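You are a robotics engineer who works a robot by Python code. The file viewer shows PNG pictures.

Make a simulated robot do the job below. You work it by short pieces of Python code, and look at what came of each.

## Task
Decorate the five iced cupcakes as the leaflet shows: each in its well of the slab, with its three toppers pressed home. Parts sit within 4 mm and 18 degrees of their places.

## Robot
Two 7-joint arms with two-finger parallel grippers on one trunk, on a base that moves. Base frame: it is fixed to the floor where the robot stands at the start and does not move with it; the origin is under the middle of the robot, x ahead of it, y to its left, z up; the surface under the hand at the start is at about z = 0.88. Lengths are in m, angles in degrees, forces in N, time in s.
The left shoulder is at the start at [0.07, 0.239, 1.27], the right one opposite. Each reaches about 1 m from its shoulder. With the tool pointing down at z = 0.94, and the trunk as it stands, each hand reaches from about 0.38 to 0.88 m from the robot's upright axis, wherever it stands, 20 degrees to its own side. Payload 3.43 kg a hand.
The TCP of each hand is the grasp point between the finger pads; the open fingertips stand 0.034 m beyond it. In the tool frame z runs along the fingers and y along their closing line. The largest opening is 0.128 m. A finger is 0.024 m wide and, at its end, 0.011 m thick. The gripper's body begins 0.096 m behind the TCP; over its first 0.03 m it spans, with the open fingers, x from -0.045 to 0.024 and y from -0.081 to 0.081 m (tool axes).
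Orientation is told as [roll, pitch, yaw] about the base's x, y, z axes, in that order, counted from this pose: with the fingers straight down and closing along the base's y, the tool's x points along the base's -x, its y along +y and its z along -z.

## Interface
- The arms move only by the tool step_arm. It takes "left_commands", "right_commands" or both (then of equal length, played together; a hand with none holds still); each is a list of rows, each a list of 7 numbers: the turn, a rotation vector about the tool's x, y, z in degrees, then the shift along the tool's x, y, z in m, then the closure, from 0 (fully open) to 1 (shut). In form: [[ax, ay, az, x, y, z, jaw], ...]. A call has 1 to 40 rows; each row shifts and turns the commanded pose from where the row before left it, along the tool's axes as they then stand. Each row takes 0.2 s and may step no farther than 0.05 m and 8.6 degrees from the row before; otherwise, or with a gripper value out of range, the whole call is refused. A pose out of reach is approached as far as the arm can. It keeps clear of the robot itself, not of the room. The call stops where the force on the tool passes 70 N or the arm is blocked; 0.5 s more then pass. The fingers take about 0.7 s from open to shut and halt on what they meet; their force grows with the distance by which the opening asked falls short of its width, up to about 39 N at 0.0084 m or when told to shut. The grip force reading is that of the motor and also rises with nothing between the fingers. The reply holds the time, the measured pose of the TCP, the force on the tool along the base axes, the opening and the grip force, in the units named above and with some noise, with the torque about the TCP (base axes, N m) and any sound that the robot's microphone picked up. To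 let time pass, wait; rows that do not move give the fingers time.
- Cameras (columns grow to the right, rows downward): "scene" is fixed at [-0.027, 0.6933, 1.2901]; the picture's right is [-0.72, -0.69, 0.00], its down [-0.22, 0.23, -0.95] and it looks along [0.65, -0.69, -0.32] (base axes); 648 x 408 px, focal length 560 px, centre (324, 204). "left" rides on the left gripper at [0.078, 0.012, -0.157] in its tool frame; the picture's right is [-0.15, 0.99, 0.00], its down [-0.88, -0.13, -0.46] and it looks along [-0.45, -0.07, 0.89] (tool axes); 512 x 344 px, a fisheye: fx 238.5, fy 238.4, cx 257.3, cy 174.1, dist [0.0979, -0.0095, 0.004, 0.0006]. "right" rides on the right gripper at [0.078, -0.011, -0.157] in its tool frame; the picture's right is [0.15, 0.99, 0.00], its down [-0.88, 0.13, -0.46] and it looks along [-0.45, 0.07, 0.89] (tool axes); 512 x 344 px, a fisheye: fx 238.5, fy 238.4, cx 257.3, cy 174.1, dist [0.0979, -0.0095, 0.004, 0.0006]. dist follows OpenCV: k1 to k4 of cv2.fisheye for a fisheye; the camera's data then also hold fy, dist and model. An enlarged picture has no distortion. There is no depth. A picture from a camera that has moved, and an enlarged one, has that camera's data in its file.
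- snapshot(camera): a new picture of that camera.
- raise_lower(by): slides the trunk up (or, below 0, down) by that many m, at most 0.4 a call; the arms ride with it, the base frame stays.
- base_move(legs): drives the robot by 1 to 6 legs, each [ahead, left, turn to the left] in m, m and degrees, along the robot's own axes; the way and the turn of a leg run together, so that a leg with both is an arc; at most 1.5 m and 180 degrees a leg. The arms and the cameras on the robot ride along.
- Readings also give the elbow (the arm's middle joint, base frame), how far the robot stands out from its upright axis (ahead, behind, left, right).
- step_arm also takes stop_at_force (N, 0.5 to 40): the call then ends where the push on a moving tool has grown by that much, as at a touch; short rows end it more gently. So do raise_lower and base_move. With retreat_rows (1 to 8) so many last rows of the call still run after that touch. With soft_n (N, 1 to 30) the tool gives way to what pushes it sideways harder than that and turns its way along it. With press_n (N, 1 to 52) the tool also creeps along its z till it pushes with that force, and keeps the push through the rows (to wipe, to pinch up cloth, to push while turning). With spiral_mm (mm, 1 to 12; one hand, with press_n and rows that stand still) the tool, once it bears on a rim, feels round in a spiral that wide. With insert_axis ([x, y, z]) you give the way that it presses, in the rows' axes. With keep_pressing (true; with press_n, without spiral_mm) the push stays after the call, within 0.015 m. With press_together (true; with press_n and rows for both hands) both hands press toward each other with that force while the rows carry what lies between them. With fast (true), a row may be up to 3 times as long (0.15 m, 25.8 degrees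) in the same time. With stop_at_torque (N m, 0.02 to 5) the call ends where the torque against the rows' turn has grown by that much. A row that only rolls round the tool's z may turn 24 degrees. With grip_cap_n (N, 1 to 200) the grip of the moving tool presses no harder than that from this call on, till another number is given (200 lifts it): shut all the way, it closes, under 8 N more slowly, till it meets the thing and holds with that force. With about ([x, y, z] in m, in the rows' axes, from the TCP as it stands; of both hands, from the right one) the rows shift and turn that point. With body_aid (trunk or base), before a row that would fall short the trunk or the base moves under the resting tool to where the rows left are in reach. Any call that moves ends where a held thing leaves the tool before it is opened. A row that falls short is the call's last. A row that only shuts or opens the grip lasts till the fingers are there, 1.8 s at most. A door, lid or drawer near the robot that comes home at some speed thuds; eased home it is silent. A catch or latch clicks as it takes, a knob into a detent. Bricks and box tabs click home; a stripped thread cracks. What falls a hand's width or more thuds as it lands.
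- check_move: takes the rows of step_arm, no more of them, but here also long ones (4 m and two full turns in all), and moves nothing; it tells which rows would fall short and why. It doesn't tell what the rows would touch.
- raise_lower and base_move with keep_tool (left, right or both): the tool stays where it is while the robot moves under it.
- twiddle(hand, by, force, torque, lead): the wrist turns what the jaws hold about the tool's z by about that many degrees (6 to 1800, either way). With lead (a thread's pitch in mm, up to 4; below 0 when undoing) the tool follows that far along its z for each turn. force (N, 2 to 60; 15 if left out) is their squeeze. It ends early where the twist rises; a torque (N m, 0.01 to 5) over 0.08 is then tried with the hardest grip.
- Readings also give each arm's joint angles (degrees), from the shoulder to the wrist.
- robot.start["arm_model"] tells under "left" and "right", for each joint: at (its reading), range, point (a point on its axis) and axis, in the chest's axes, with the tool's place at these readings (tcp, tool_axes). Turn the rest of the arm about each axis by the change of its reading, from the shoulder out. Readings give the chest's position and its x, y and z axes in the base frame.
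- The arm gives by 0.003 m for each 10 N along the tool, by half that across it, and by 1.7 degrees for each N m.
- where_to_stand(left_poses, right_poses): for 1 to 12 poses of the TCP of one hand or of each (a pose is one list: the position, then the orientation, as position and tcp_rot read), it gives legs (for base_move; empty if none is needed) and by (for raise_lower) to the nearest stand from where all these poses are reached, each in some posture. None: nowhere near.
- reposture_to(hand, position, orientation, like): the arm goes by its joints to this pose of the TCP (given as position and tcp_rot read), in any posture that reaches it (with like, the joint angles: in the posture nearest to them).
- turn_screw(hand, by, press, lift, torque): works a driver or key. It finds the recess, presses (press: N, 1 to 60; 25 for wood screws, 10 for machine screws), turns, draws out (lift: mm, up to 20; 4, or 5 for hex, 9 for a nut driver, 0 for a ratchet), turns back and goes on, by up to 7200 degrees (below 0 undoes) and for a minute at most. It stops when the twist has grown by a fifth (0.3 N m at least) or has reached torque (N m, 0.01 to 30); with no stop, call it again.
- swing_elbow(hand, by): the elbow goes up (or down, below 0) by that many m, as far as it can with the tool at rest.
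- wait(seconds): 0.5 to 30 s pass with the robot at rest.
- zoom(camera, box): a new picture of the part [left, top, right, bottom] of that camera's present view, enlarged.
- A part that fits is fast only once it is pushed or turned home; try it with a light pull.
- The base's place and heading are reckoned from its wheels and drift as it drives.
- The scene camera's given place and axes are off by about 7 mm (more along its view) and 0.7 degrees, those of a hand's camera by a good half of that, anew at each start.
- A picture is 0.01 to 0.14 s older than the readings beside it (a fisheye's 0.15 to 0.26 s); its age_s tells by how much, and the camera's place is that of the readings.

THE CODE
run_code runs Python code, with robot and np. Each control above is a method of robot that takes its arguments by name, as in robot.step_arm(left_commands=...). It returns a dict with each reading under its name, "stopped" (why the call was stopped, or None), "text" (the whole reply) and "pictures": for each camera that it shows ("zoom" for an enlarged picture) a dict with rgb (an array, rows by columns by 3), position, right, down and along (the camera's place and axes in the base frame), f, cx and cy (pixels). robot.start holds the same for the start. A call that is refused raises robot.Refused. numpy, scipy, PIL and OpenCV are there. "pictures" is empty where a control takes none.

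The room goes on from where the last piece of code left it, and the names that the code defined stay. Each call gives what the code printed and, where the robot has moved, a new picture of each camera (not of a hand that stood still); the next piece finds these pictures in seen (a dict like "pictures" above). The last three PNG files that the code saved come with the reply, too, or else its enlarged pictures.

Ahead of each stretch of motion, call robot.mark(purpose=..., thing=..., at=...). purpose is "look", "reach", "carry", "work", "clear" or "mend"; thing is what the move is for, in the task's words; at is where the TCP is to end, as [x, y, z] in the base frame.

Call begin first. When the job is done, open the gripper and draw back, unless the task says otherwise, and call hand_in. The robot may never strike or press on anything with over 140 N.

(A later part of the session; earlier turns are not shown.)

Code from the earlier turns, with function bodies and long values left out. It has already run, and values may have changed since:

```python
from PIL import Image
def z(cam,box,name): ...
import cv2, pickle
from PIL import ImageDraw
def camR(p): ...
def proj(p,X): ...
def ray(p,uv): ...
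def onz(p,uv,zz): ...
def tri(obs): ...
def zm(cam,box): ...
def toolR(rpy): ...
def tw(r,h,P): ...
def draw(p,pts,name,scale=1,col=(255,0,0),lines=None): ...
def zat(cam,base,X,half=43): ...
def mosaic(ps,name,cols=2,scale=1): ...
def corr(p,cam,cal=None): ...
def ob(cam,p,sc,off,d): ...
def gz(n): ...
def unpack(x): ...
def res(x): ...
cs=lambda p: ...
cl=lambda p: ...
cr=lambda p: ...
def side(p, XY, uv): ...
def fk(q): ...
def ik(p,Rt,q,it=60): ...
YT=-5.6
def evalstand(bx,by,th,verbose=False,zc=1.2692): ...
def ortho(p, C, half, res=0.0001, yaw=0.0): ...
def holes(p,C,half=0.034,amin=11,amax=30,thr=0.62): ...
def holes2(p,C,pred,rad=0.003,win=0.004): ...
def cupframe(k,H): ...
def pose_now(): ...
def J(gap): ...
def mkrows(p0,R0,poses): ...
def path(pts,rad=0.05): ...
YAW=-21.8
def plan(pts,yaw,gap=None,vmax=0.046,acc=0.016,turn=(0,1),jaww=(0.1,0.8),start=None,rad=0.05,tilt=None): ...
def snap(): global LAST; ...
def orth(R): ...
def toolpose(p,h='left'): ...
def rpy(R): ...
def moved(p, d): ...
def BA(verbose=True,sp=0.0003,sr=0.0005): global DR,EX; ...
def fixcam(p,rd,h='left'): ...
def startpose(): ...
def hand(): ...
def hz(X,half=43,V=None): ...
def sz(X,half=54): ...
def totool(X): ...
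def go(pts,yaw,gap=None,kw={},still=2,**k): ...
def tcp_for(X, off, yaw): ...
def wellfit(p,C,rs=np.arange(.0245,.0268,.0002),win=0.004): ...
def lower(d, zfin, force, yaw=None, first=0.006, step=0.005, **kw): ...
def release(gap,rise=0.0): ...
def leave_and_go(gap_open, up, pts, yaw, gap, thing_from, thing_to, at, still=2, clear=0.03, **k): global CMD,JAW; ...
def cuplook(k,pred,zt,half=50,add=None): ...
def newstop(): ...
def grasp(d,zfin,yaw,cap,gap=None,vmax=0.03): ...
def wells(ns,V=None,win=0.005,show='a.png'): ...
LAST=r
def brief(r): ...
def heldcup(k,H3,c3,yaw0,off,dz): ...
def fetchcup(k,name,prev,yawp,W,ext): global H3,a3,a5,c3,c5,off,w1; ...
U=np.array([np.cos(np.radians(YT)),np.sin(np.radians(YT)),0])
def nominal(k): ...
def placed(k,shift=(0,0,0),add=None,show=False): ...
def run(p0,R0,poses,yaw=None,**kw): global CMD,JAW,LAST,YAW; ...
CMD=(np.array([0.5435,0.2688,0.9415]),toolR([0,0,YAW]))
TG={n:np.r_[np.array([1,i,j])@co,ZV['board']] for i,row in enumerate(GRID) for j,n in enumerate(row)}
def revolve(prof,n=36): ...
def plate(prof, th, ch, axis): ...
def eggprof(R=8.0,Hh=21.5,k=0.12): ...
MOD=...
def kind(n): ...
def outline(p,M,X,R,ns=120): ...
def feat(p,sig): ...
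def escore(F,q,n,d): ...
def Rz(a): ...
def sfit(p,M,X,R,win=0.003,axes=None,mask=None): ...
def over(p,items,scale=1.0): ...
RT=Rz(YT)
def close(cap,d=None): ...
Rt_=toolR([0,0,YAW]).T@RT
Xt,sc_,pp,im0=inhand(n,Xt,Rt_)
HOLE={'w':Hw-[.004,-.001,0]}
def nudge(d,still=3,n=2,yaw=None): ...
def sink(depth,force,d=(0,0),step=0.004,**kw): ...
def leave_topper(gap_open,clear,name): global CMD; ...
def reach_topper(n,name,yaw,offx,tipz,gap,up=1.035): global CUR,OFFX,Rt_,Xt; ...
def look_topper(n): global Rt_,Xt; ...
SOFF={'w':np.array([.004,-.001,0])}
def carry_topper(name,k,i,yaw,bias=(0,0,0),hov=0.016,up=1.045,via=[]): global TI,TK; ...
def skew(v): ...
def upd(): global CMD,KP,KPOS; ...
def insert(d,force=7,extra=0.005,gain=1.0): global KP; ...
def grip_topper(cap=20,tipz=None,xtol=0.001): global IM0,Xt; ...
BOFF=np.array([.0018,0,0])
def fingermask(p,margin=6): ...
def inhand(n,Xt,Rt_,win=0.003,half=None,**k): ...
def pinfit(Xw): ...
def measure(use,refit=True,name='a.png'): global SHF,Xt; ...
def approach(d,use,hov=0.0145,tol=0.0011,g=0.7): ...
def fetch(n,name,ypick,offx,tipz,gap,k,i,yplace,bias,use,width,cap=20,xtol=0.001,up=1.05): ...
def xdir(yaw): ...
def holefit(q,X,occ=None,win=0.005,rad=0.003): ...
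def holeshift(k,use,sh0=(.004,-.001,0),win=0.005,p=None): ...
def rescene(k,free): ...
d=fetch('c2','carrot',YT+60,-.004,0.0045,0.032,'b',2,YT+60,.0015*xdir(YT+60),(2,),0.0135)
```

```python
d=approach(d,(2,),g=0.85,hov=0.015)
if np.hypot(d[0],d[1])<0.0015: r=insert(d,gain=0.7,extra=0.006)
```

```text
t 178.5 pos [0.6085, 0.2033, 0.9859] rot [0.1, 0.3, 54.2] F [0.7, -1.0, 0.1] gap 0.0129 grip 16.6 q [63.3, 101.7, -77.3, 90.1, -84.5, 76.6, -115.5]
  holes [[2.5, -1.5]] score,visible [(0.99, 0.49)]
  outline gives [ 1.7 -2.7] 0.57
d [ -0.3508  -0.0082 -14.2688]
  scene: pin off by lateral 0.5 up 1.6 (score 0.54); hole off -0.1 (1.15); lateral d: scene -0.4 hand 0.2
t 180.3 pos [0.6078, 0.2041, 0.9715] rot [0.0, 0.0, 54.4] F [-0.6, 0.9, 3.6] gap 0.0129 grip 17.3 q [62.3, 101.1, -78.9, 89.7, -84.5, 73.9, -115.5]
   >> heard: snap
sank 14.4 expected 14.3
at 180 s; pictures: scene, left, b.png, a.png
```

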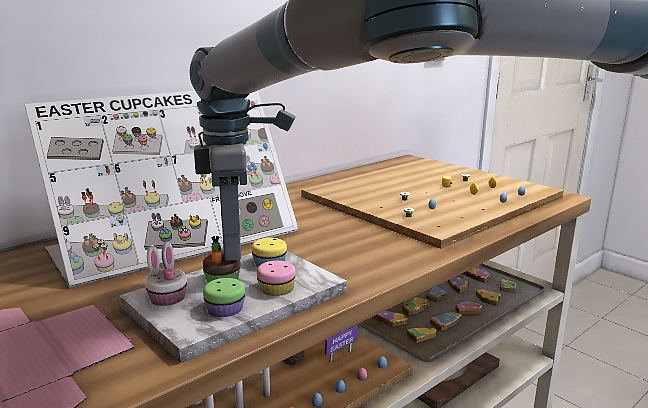

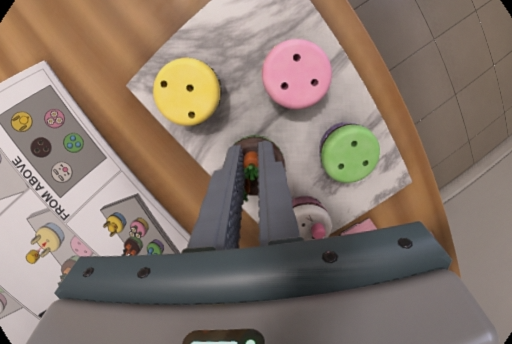

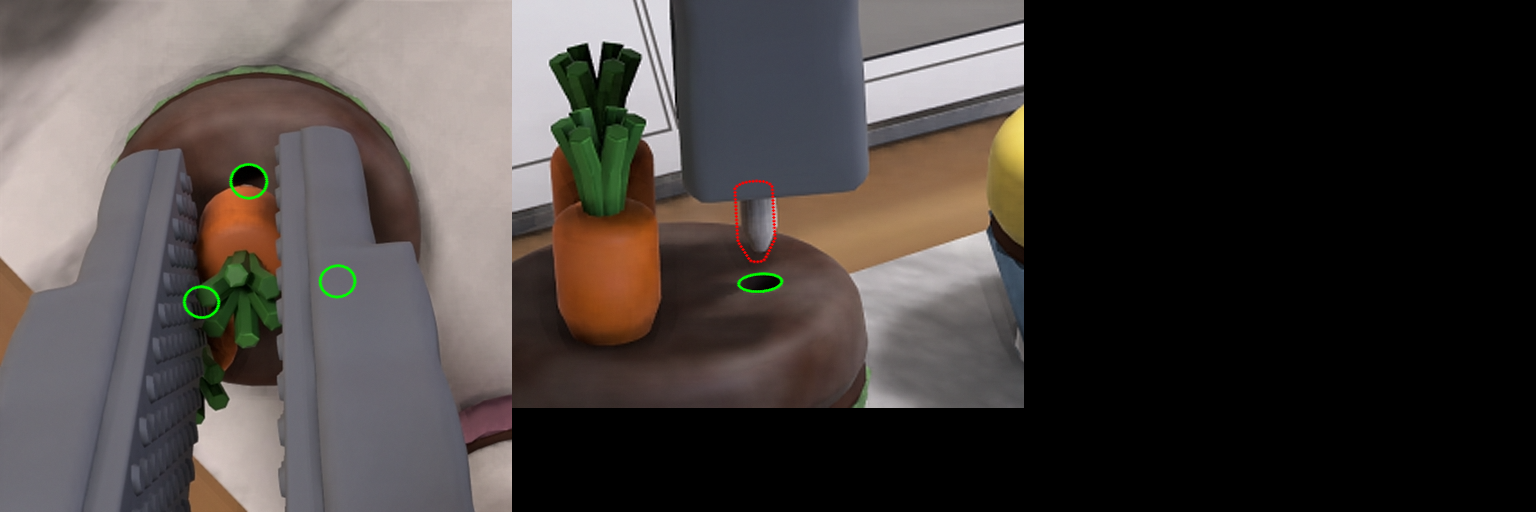

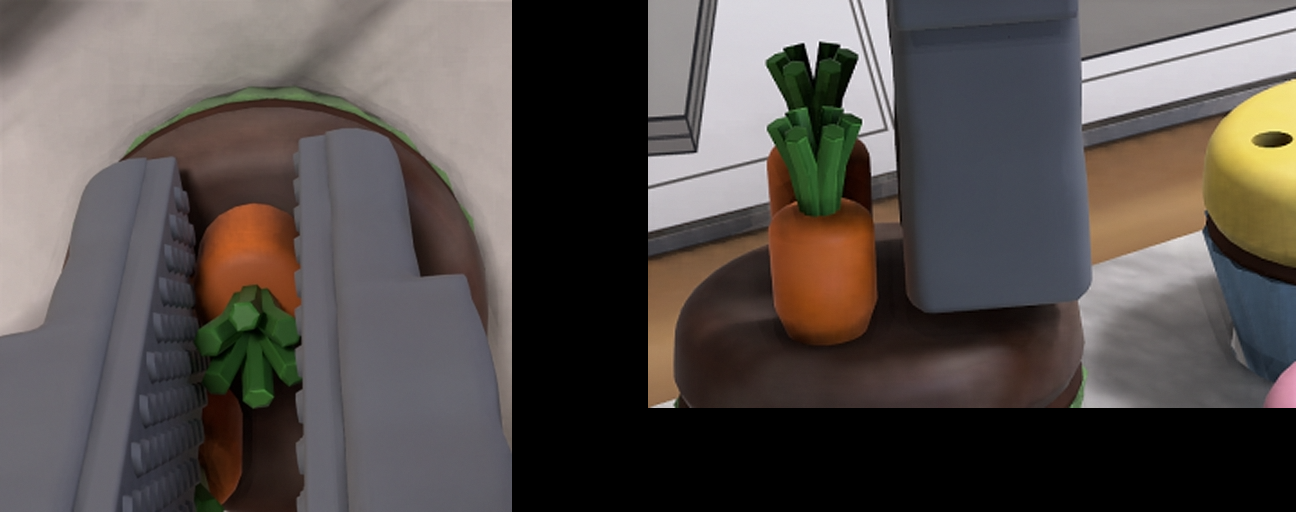

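```python
leave_topper(0.021,0.042,'carrot')
im=reach_topper('w1','chick wing',YT,0.0,0.008,0.025,up=1.04)
V=hand(); ims=[im]
for n in ('w2','chick'):
    pp=hz(TG[n]+[0,0,.013],22,V); X,sc_=sfit(cl(pp),MOD[kind(n)],TG[n]+BOFF,RT,win=.004); print(n,(X-TG[n])*1000,sc_); ims.append(over(cl(pp),[(MOD[kind(n)],X,RT)]))
mosaic(ims,'a.png',3)
s_=sz(HOLE['b'].mean(0)+[0,0,.008],36); s2=sz(TG['w2']+[0,0,.013],18)
mosaic([s_,over(cs(s2),[(MOD['w'],TG['w2'],RT)])],'b.png',2)
rescene('y',(0,1,2))
```

```text
t 181.9 pos [0.6063, 0.2046, 1.0096] rot [0.1, 0.0, 54.4] F [0.4, -1.0, -0.1] gap 0.0213 grip 0.0 q [63.1, 102.6, -74.1, 90.8, -84.4, 79.6, -115.3]
t 187.0 pos [0.5503, -0.4374, 0.9403] rot [0.0, -0.1, -5.5] F [0.0, 0.9, -1.1] gap 0.0251 grip 0.0 q [72.0, 36.7, -81.5, 115.8, -104.2, 93.9, -86.2]
   miss mm [ 0.3873 -1.3619  1.0379] rows 22
   filter [ 0.1 -0.3  0.4] [-0.01 -0.01  0.01]
w1 off grid [1.2 1.  0. ] in tool [ 1.2842  2.2564 43.0357] score 0.5
w2 [0.9 1.3 0. ] 0.39409086
chick [1.4 0.4 0. ] 0.4234649
  scene holes y [[0.0, 0.1], [0.0, 0.0], [0.1, 0.1]] [0.8, 0.83, 0.8]
at 187 s; pictures: scene, left, a.png, b.png
```

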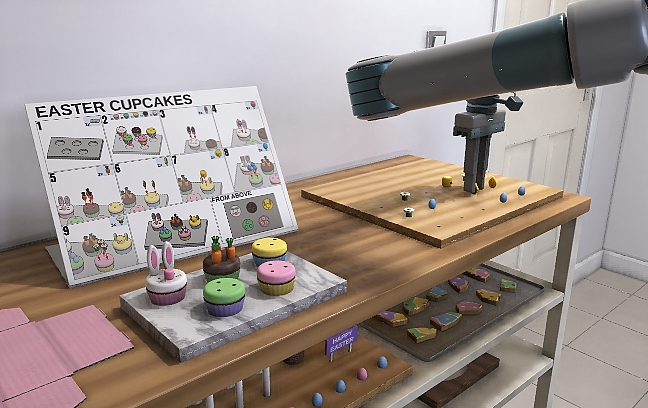

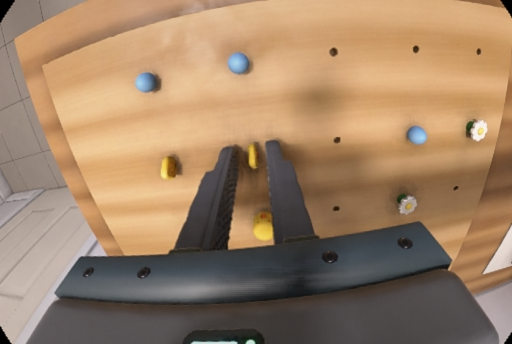

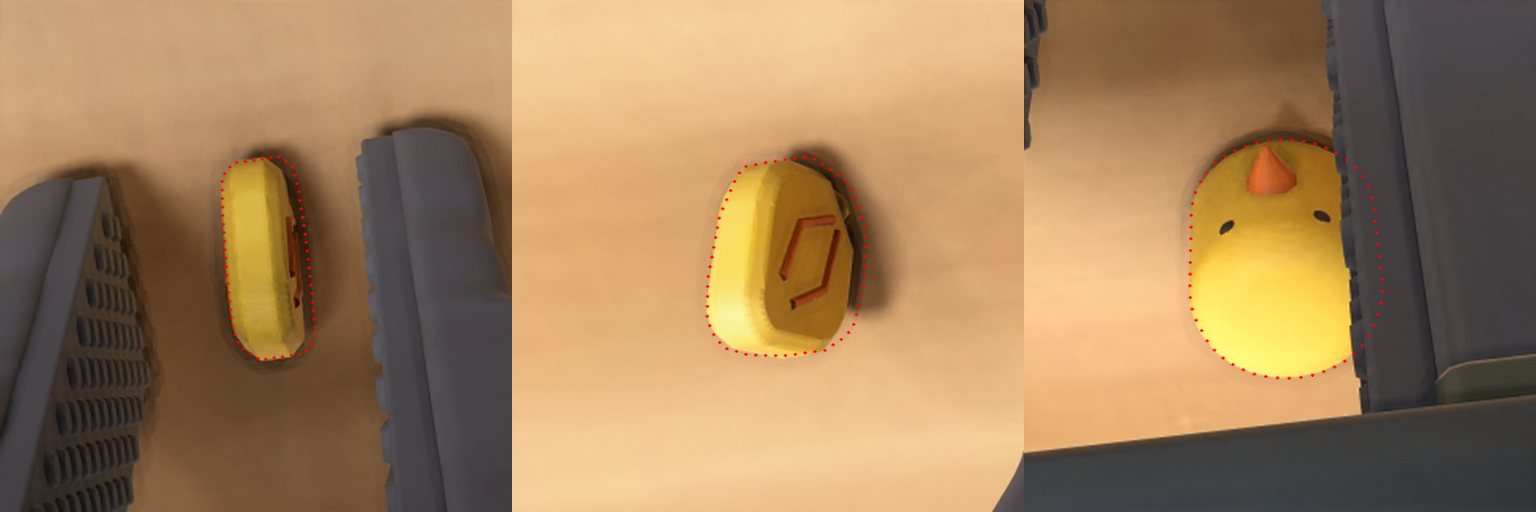

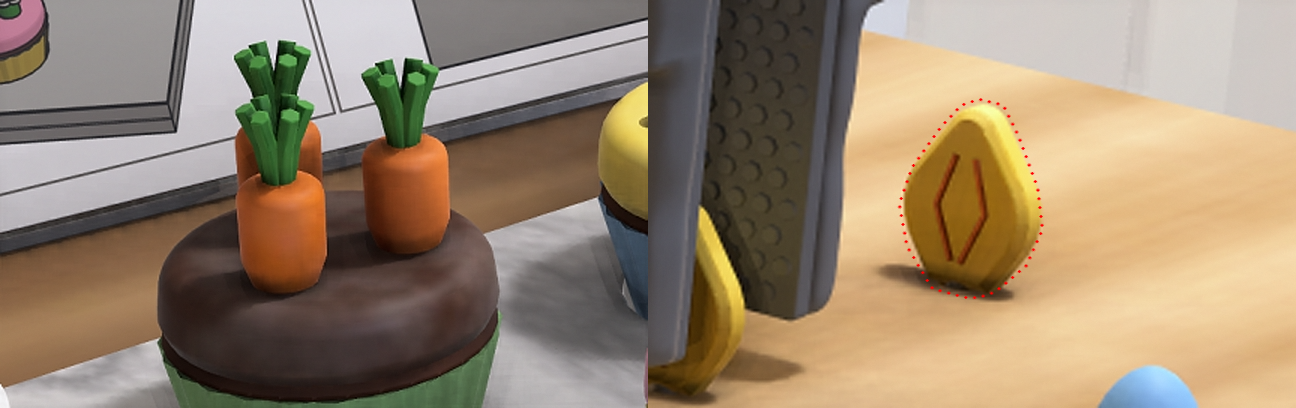

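```python
MOD['w']=plate([(4,0),(8,5),(10.3,11),(9.3,16),(5,23),(2.2,27.5)],6,1.2,1)
im=look_topper('w1')
grip_topper(tipz=0.007)
mosaic([im,IM0],'c.png',2,0.6)
SOFF['y']=np.array([.0025,-.0015,0])
carry_topper('chick wing','y',0,YT,hov=0.018)
d=measure((1,2))
```

```text
w1 off grid [1.1 0.4 0. ] in tool [ 1.3263  1.6495 43.0357] score 0.63
t 189.0 pos [0.5487, -0.4353, 0.9379] rot [-0.3, 0.0, -5.6] F [0.3, -1.9, -0.5] gap 0.0046 grip 20.6 q [71.7, 37.0, -81.6, 116.0, -104.4, 93.5, -86.3]
   filter [-0.  -0.2  0.1] [-0.02  0.   -0.  ]
in hand [ 0.6    0.1   40.819] 0.72
t 194.4 pos [0.6191, 0.1422, 0.9902] rot [-0.2, 0.1, -5.5] F [0.4, -0.8, -0.4] gap 0.0046 grip 20.0 q [68.9, 98.9, -79.1, 97.2, -88.0, 79.7, -165.3]
   miss mm [ 0.2805 -0.6284 -1.619 ] rows 23
   filter [ 0.  -0.1 -0.6] [-0.02  0.01  0.  ]
in hand [ 0.5    0.1   40.819] 0.59 change -0.1
  holes [[2.8, -1.7], [2.8, -1.8]] score,visible [(0.97, 1.0), (0.91, 1.0)]
  outline gives [ 1.8 -1.2] 0.61
d [  0.0048   0.5271 -16.3819]
  scene: pin off by lateral 0.5 up 1.1 (score 0.51); hole off -0.1 (0.91); lateral d: scene -1.0 hand -0.4
at 194 s; pictures: scene, left, c.png, a.png
```

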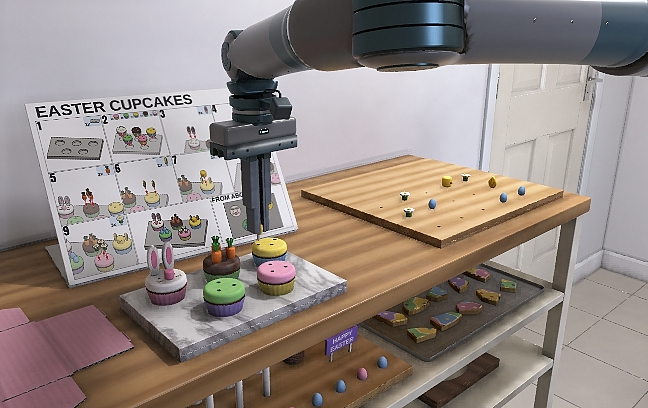

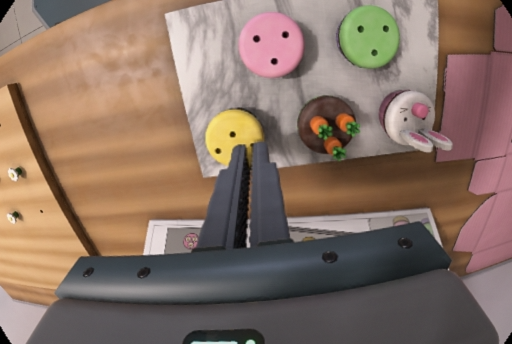

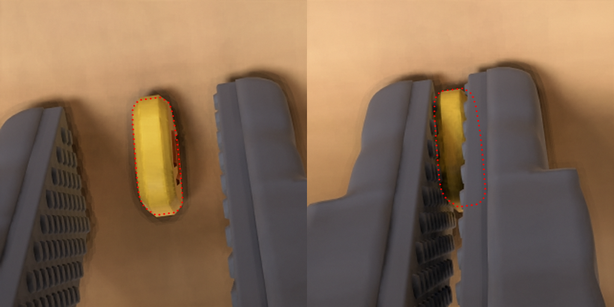

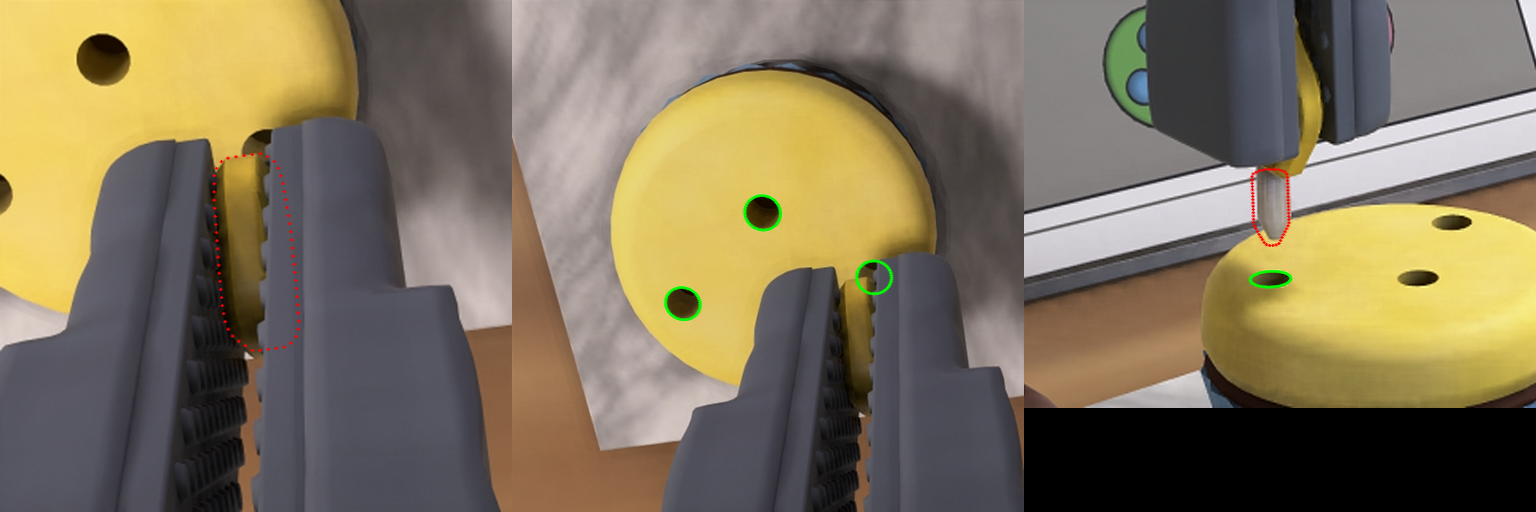

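```python
r=insert(d+[.0002,.0005,0],gain=1.0,extra=0.006)
```

```text
t 196.6 pos [0.6188, 0.1435, 0.9735] rot [-0.2, 0.1, -5.6] F [0.2, -0.9, 1.3] gap 0.0046 grip 20.4 q [67.4, 98.5, -80.4, 96.5, -88.1, 76.9, -165.7]
   >> heard: snap
   >> stopped in row 7 (left hand): the force on the tool changed by as much as was asked; the commanded pose now lies on the row's line, as far along as the tool got
sank 16.7 expected 16.4
at 197 s; pictures: scene, left, a.png
```

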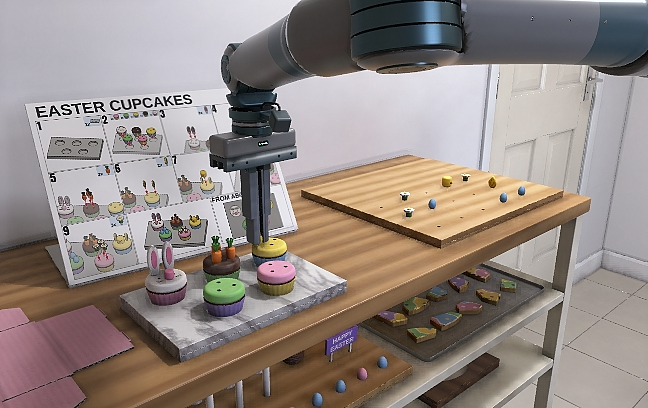

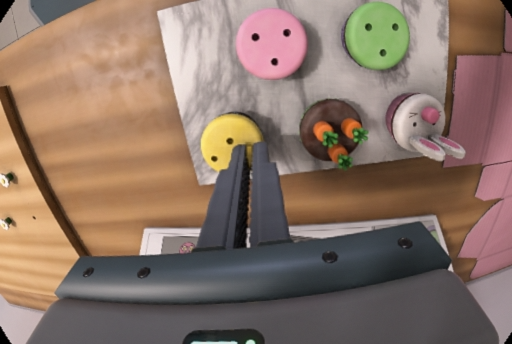

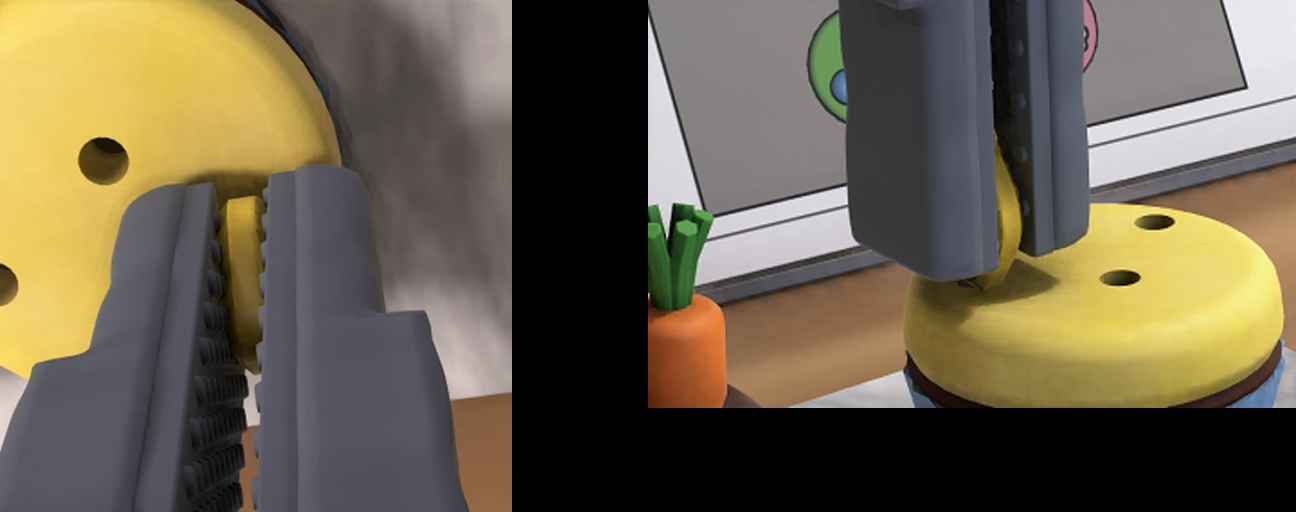

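```python
leave_topper(0.014,0.036,'chick wing')
BOFF=np.array([.0013,.0003,0])
d=fetch('w2','chick wing',YT,0.0,0.007,0.025,'y',2,YT,np.zeros(3),(1,2),0.0048,xtol=0.002,up=1.04)
```

```text
t 198.2 pos [0.618, 0.1437, 1.0096] rot [-0.2, 0.1, -5.6] F [-0.8, 0.2, 0.2] gap 0.0143 grip 0.0 q [68.7, 99.4, -76.1, 97.3, -87.4, 82.4, -165.6]
t 203.6 pos [0.5391, -0.5093, 0.9418] rot [0.1, -0.3, -5.9] F [-1.3, -0.3, -0.2] gap 0.0249 grip 0.1 q [74.5, 26.9, -84.0, 109.1, -103.8, 93.4, -83.0]
   miss mm [-2.9596  1.0839  1.5379] rows 23
   filter [-0.8  0.2  1. ] [-0.   -0.02 -0.03]
w2 off grid [1.3 0.1 0. ] in tool [-2.8426 -1.0506 44.5516] score 0.65
t 205.6 pos [0.543, -0.5106, 0.9374] rot [0.2, -0.2, -5.9] F [-1.1, -2.3, -0.2] gap 0.0049 grip 20.3 q [74.3, 26.8, -84.1, 108.2, -104.0, 93.0, -83.7]
   filter [-0.3  0.2 -0.1] [ 0.01 -0.01 -0.02]
in hand [ 2.8    0.1   40.569] 0.7
t 211.4 pos [0.6169, 0.1118, 0.9904] rot [0.1, 0.1, -5.7] F [0.0, 0.5, 0.6] gap 0.0049 grip 20.9 q [68.3, 97.9, -77.3, 101.4, -89.1, 80.7, -160.3]
   miss mm [-0.7912  2.524  -1.169 ] rows 24
   filter [-0.2  0.5 -0.5] [-0.01  0.01  0.  ]
in hand [ 2.7    0.1   40.569] 0.74 change -0.1
  holes [[0.9, -1.4], [0.9, -1.4]] score,visible [(0.93, 1.0), (0.87, 0.38)]
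  outline gives [ 0.  -1.2] 0.62
d [ -0.8455  -2.4964 -16.8361]
  scene: pin off by lateral 0.6 up 2.1 (score 0.49); hole off 0.1 (1.05); lateral d: scene 1.9 hand 2.4
at 211 s; pictures: scene, left, c.png, a.png
```

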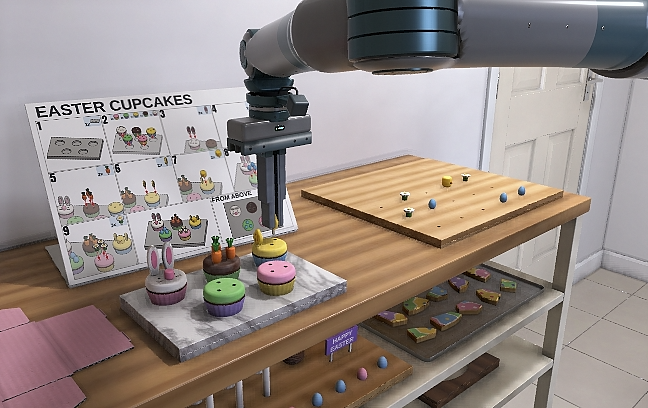

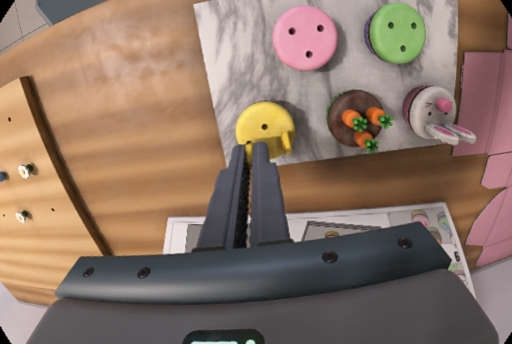

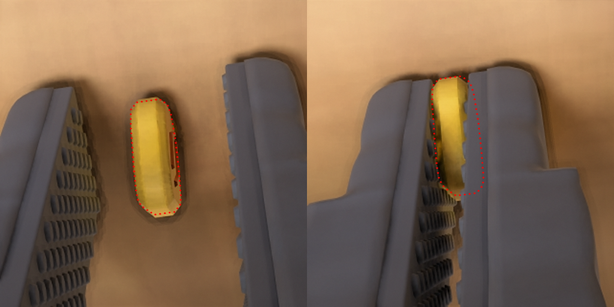

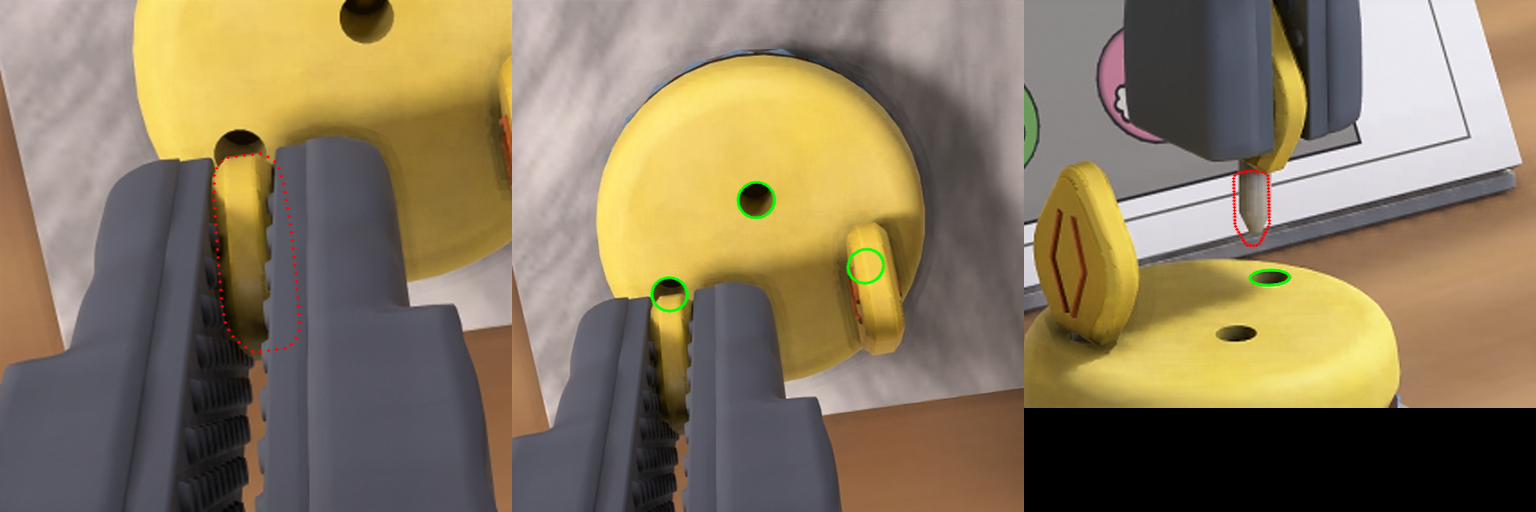

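```python
d=approach(d,(1,2),g=0.65,hov=0.0135)
if np.hypot(d[0],d[1])<0.0015: r=insert(d,gain=0.7,extra=0.007)
```

```text
t 212.4 pos [0.6169, 0.1093, 0.9867] rot [0.2, 0.0, -5.9] F [-0.6, 0.2, 1.0] gap 0.0049 grip 20.1 q [67.9, 97.7, -77.7, 101.5, -89.2, 80.0, -160.0]
  holes [[1.6, -0.8], [1.4, -0.6]] score,visible [(0.92, 1.0), (0.62, 0.22)]
  outline gives [ 0.6 -0.6] 0.59
d [ -0.2292   0.5353 -13.1316]
  scene: pin off by lateral -0.1 up 1.2 (score 0.50); hole off 0.1 (0.87); lateral d: scene -0.0 hand -0.2
t 214.6 pos [0.6172, 0.1094, 0.9721] rot [0.3, 0.1, -5.7] F [0.1, 1.0, 0.7] gap 0.0049 grip 20.5 q [66.5, 97.3, -78.6, 101.3, -89.7, 77.9, -159.7]
   >> heard: snap
   >> stopped in row 7 (left hand): the force on the tool changed by as much as was asked; the commanded pose now lies on the row's line, as far along as the tool got
sank 14.6 expected 13.1
at 215 s; pictures: scene, left, b.png, a.png
```

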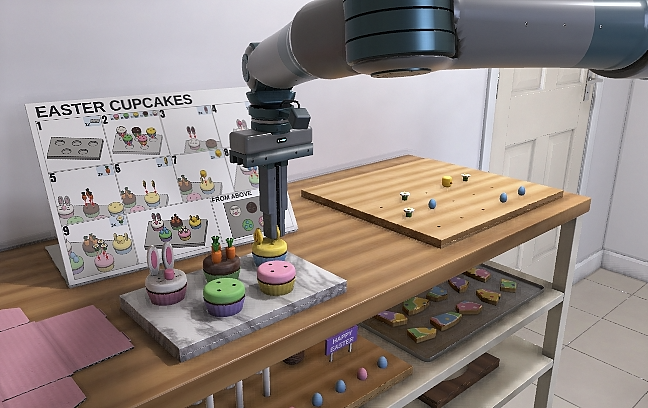

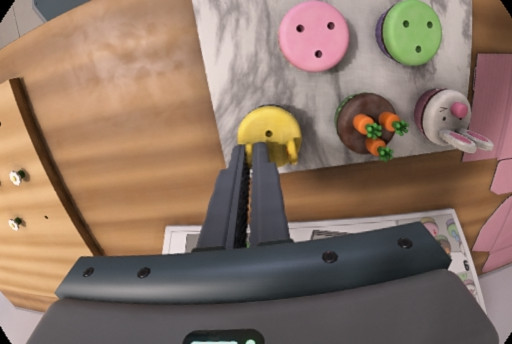

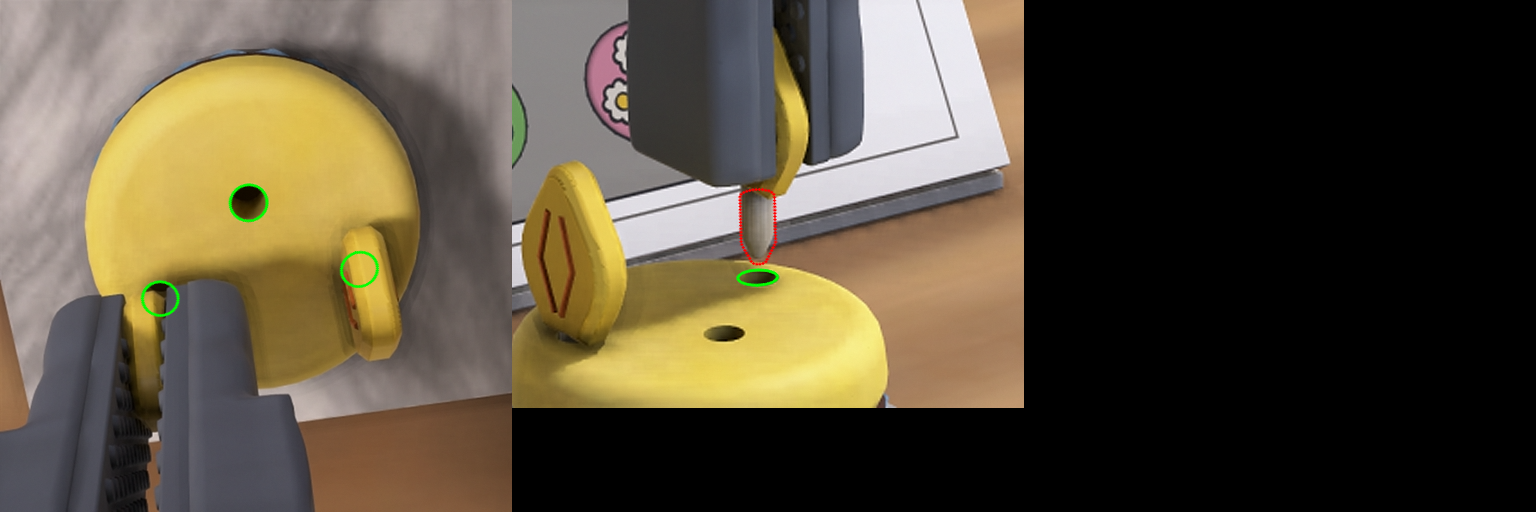

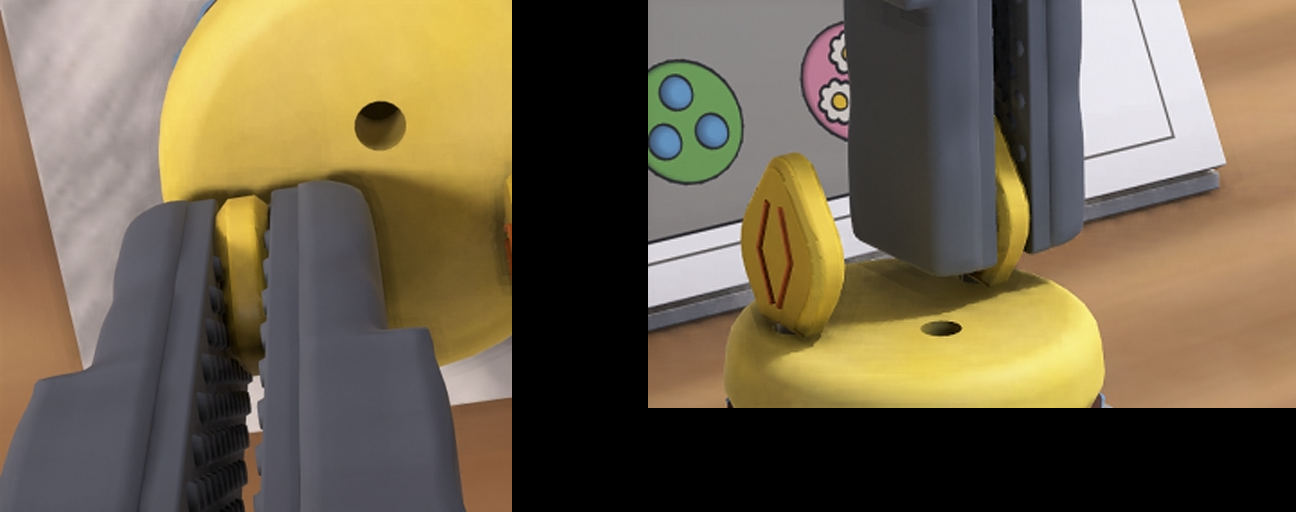

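```python
s2=sz(TG['chick']+[0,0,.012],18); X0=TG['chick']+[-.0003,-.0001,0]
im=Image.fromarray(over(cs(s2),[(MOD['chick'],X0,RT)],2)); dr=ImageDraw.Draw(im)
for zz in (8,10,12,14,16,18,20):
    for rr,col in ((11.5,(255,0,0)),(16.5,(0,0,255))):
        u,v=proj(cs(s2),X0-U*rr*1e-3+[0,0,zz*1e-3])*2; dr.ellipse([u-2,v-2,u+2,v+2],fill=col)
        if rr>12: dr.text((u+30,v-5),str(zz),fill=(0,0,0))
im.crop((300,0,1100,816)).save('a.png')
```

```text
at 215 s; pictures: a.png
```

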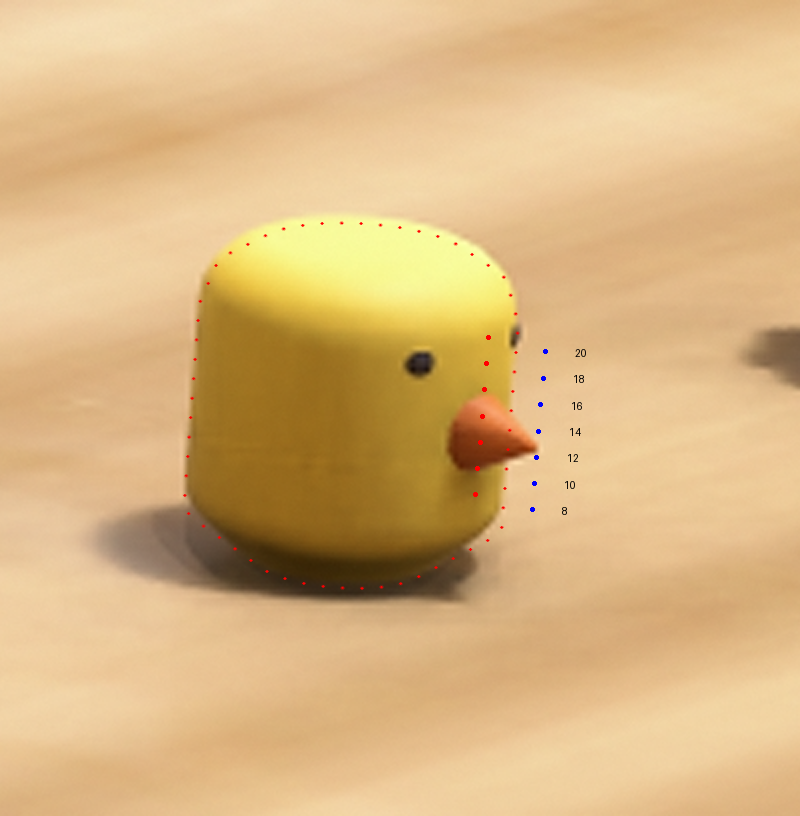

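```python
MOD['chick']=revolve([(6,0),(11.5,4.5),(11.5,20.3),(10.7,22.8),(8,24.5)])
leave_topper(0.014,0.036,'chick wing')
im=reach_topper('chick','chick',YT+90,0.0,0.020,0.042,up=1.04)
def tipcheck(n):
    # where the fingertips should appear in the scene picture if the height reading is right
    Xw=tw(LAST,'left',Xt); sh_=(TG[n]+[-.0003,-.0001,0]-Xw)*[1,1,0]; g=LAST['left_finger_gap']/2+.001
    s2=sz(TG[n]+[0,0,.016],22)
    return draw(cs(s2),[tw(LAST,'left',[x,y,.034])+sh_ for x in(-.0118,.0118) for y in (-g,g)],None,2)
mosaic([im,tipcheck('chick').resize((972,612))],'a.png',2)
rescene('y',(1,)); Image.fromarray(sz(HOLE['y'].mean(0)+[0,0,.005],30)['rgb']).save('b.png')
```

```text
t 216.3 pos [0.6156, 0.1104, 1.0086] rot [0.0, -0.3, -5.9] F [0.1, 0.1, -0.6] gap 0.0139 grip 0.0 q [68.0, 98.6, -74.6, 102.1, -88.3, 82.7, -160.2]
t 221.3 pos [0.623, -0.4434, 0.9502] rot [-0.1, 0.1, 84.1] F [0.2, -0.4, -0.3] gap 0.042 grip 0.2 q [71.9, 35.2, -76.1, 103.4, -103.9, 96.3, -8.5]
   miss mm [-1.2375 -0.1165 -1.0621] rows 21
   filter [-0.3 -0.  -0.7] [-0.   -0.01 -0.02]
chick off grid [0.7 0.2 0. ] in tool [-0.1743 -0.54   52.9387] score 0.56
  scene holes y [[0.2, 0.4]] [0.8]
at 221 s; pictures: scene, left, a.png, b.png
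```

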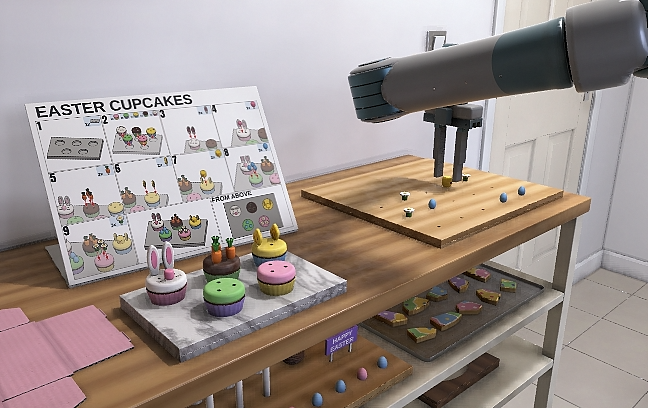

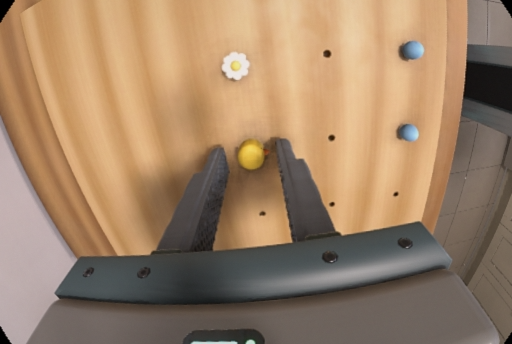

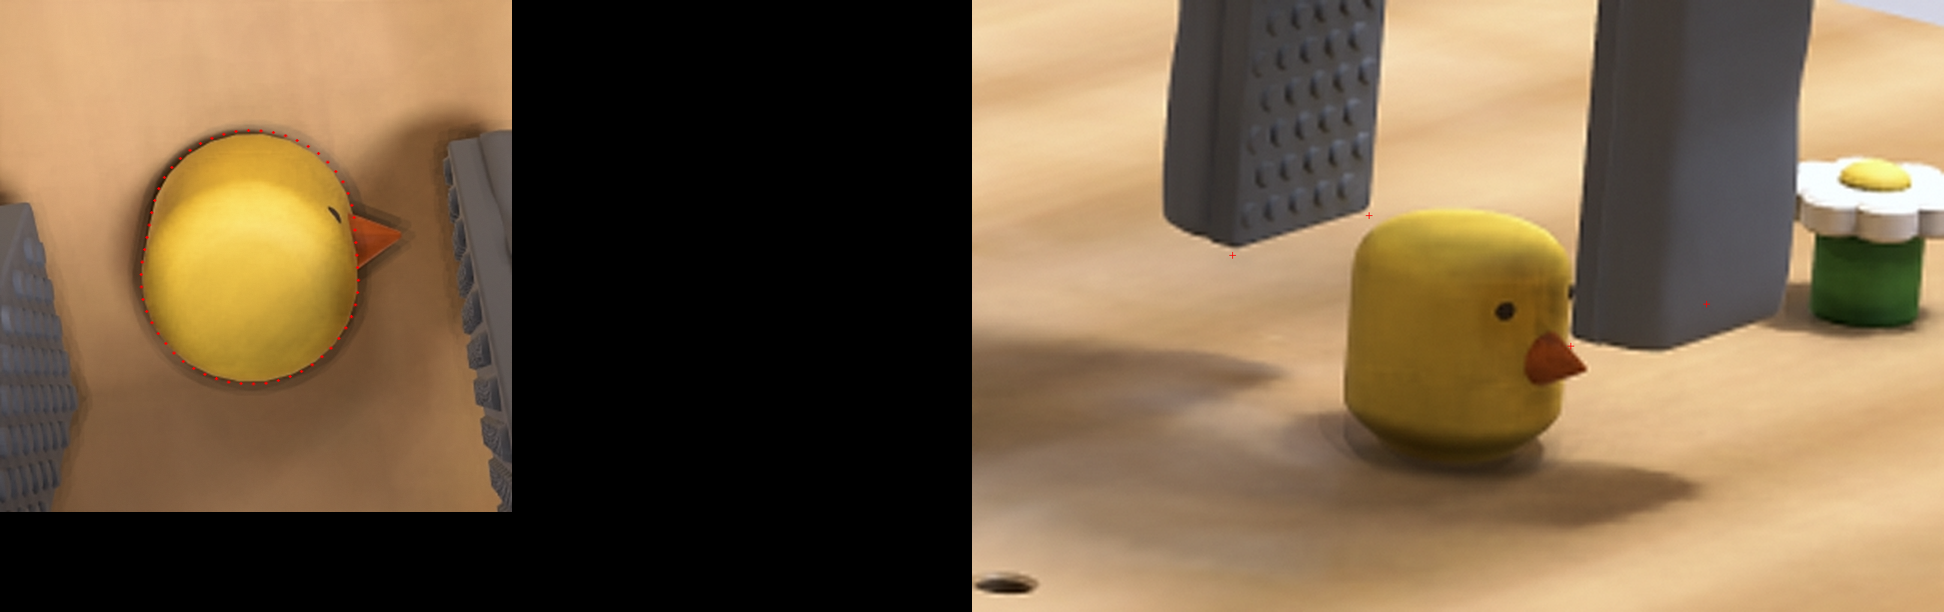

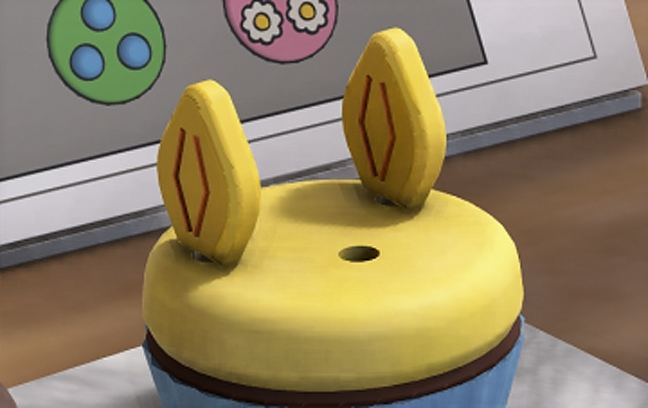

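```python
p0,R0=CMD; p1=p0+toolR([0,0,YAW])@np.array([-.0003,-.0004,.0033])
run(p0,R0,[(p1,R0,J(0.035))]*4)
im=look_topper('chick')
mosaic([im,tipcheck('chick').resize((972,612))],'a.png',2)
```

```text
t 222.1 pos [0.6243, -0.443, 0.9489] rot [0.0, 0.0, 84.1] F [0.0, -0.1, 0.0] gap 0.0353 grip 0.0 q [71.7, 35.2, -76.2, 103.1, -104.1, 96.1, -8.7]
chick off grid [1.3 0.  0. ] in tool [ 0.5868  0.0022 51.6379] score 0.6
at 222 s; pictures: scene, left, a.png
```

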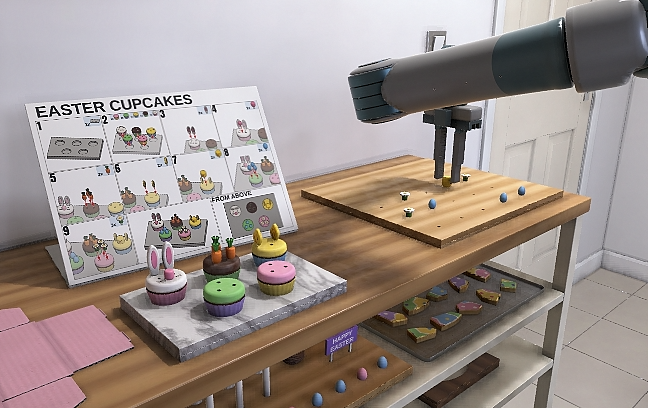

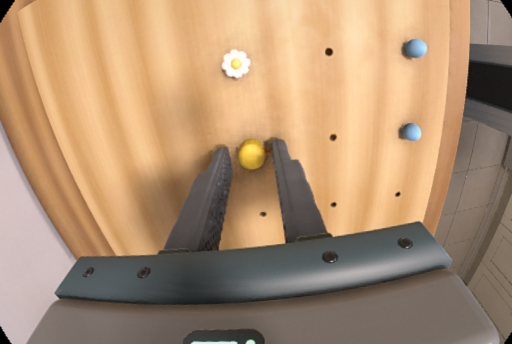

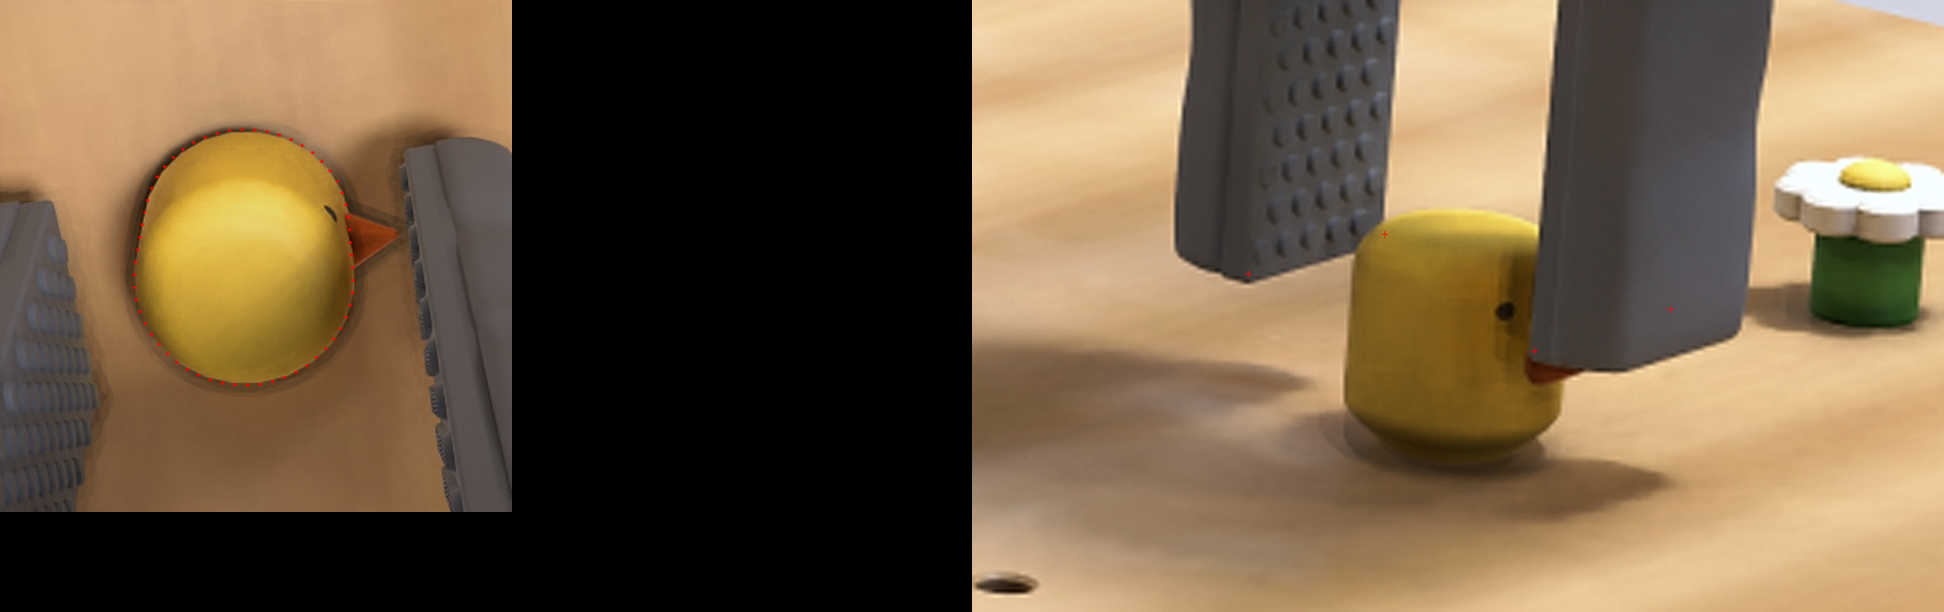

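```python
Xt=np.array([.0005,0,.0508])
close(22,toolR([0,0,YAW])@np.array([.0004,0,0]))
Xt,sc_,pp,IM0=inhand(CUR,Xt,Rt_); print('in hand',Xt*1000,round(sc_,2))
mosaic([IM0,tipcheck('chick').resize((972,612))],'c.png',2,0.7)
assert 0.020<LAST['left_finger_gap']<0.025 and abs(Xt[0])<0.0012
HOLE['y']=HOLE['y']+[.0002,.0004,0]
carry_topper('chick','y',1,YT+90,hov=0.021)
d=measure((1,))
```

```text
t 223.8 pos [0.6242, -0.4433, 0.9488] rot [-0.1, -0.2, 84.1] F [0.2, 0.7, -0.7] gap 0.0205 grip 19.4 q [71.7, 35.1, -76.3, 103.0, -104.1, 96.2, -8.7]
   filter [-0.1  0.   0.6] [ 0.01 -0.01 -0.01]
in hand [ 0.3  0.1 50.8] 0.65
t 229.0 pos [0.6028, 0.1289, 1.0057] rot [-0.1, -0.2, 84.1] F [0.1, -0.1, -0.3] gap 0.0205 grip 19.1 q [68.0, 100.9, -76.1, 102.1, -87.8, 81.6, -72.5]
   miss mm [-0.1689  0.4774  0.9   ] rows 22
   filter [0.  0.1 0.4] [ 0.02 -0.01 -0.01]
in hand [ 0.4  0.1 50.8] 0.62 change 0.1
  holes [[2.8, -1.5]] score,visible [(0.53, 0.15)]
  outline gives [ 2.5 -2.7] 0.77
d [  0.3742  -0.5459 -21.8988]
  scene: pin off by lateral 0.9 up 1.0 (score 0.91); hole off 0.1 (1.03); lateral d: scene -0.7 hand 0.2
at 229 s; pictures: scene, left, c.png, a.png
```

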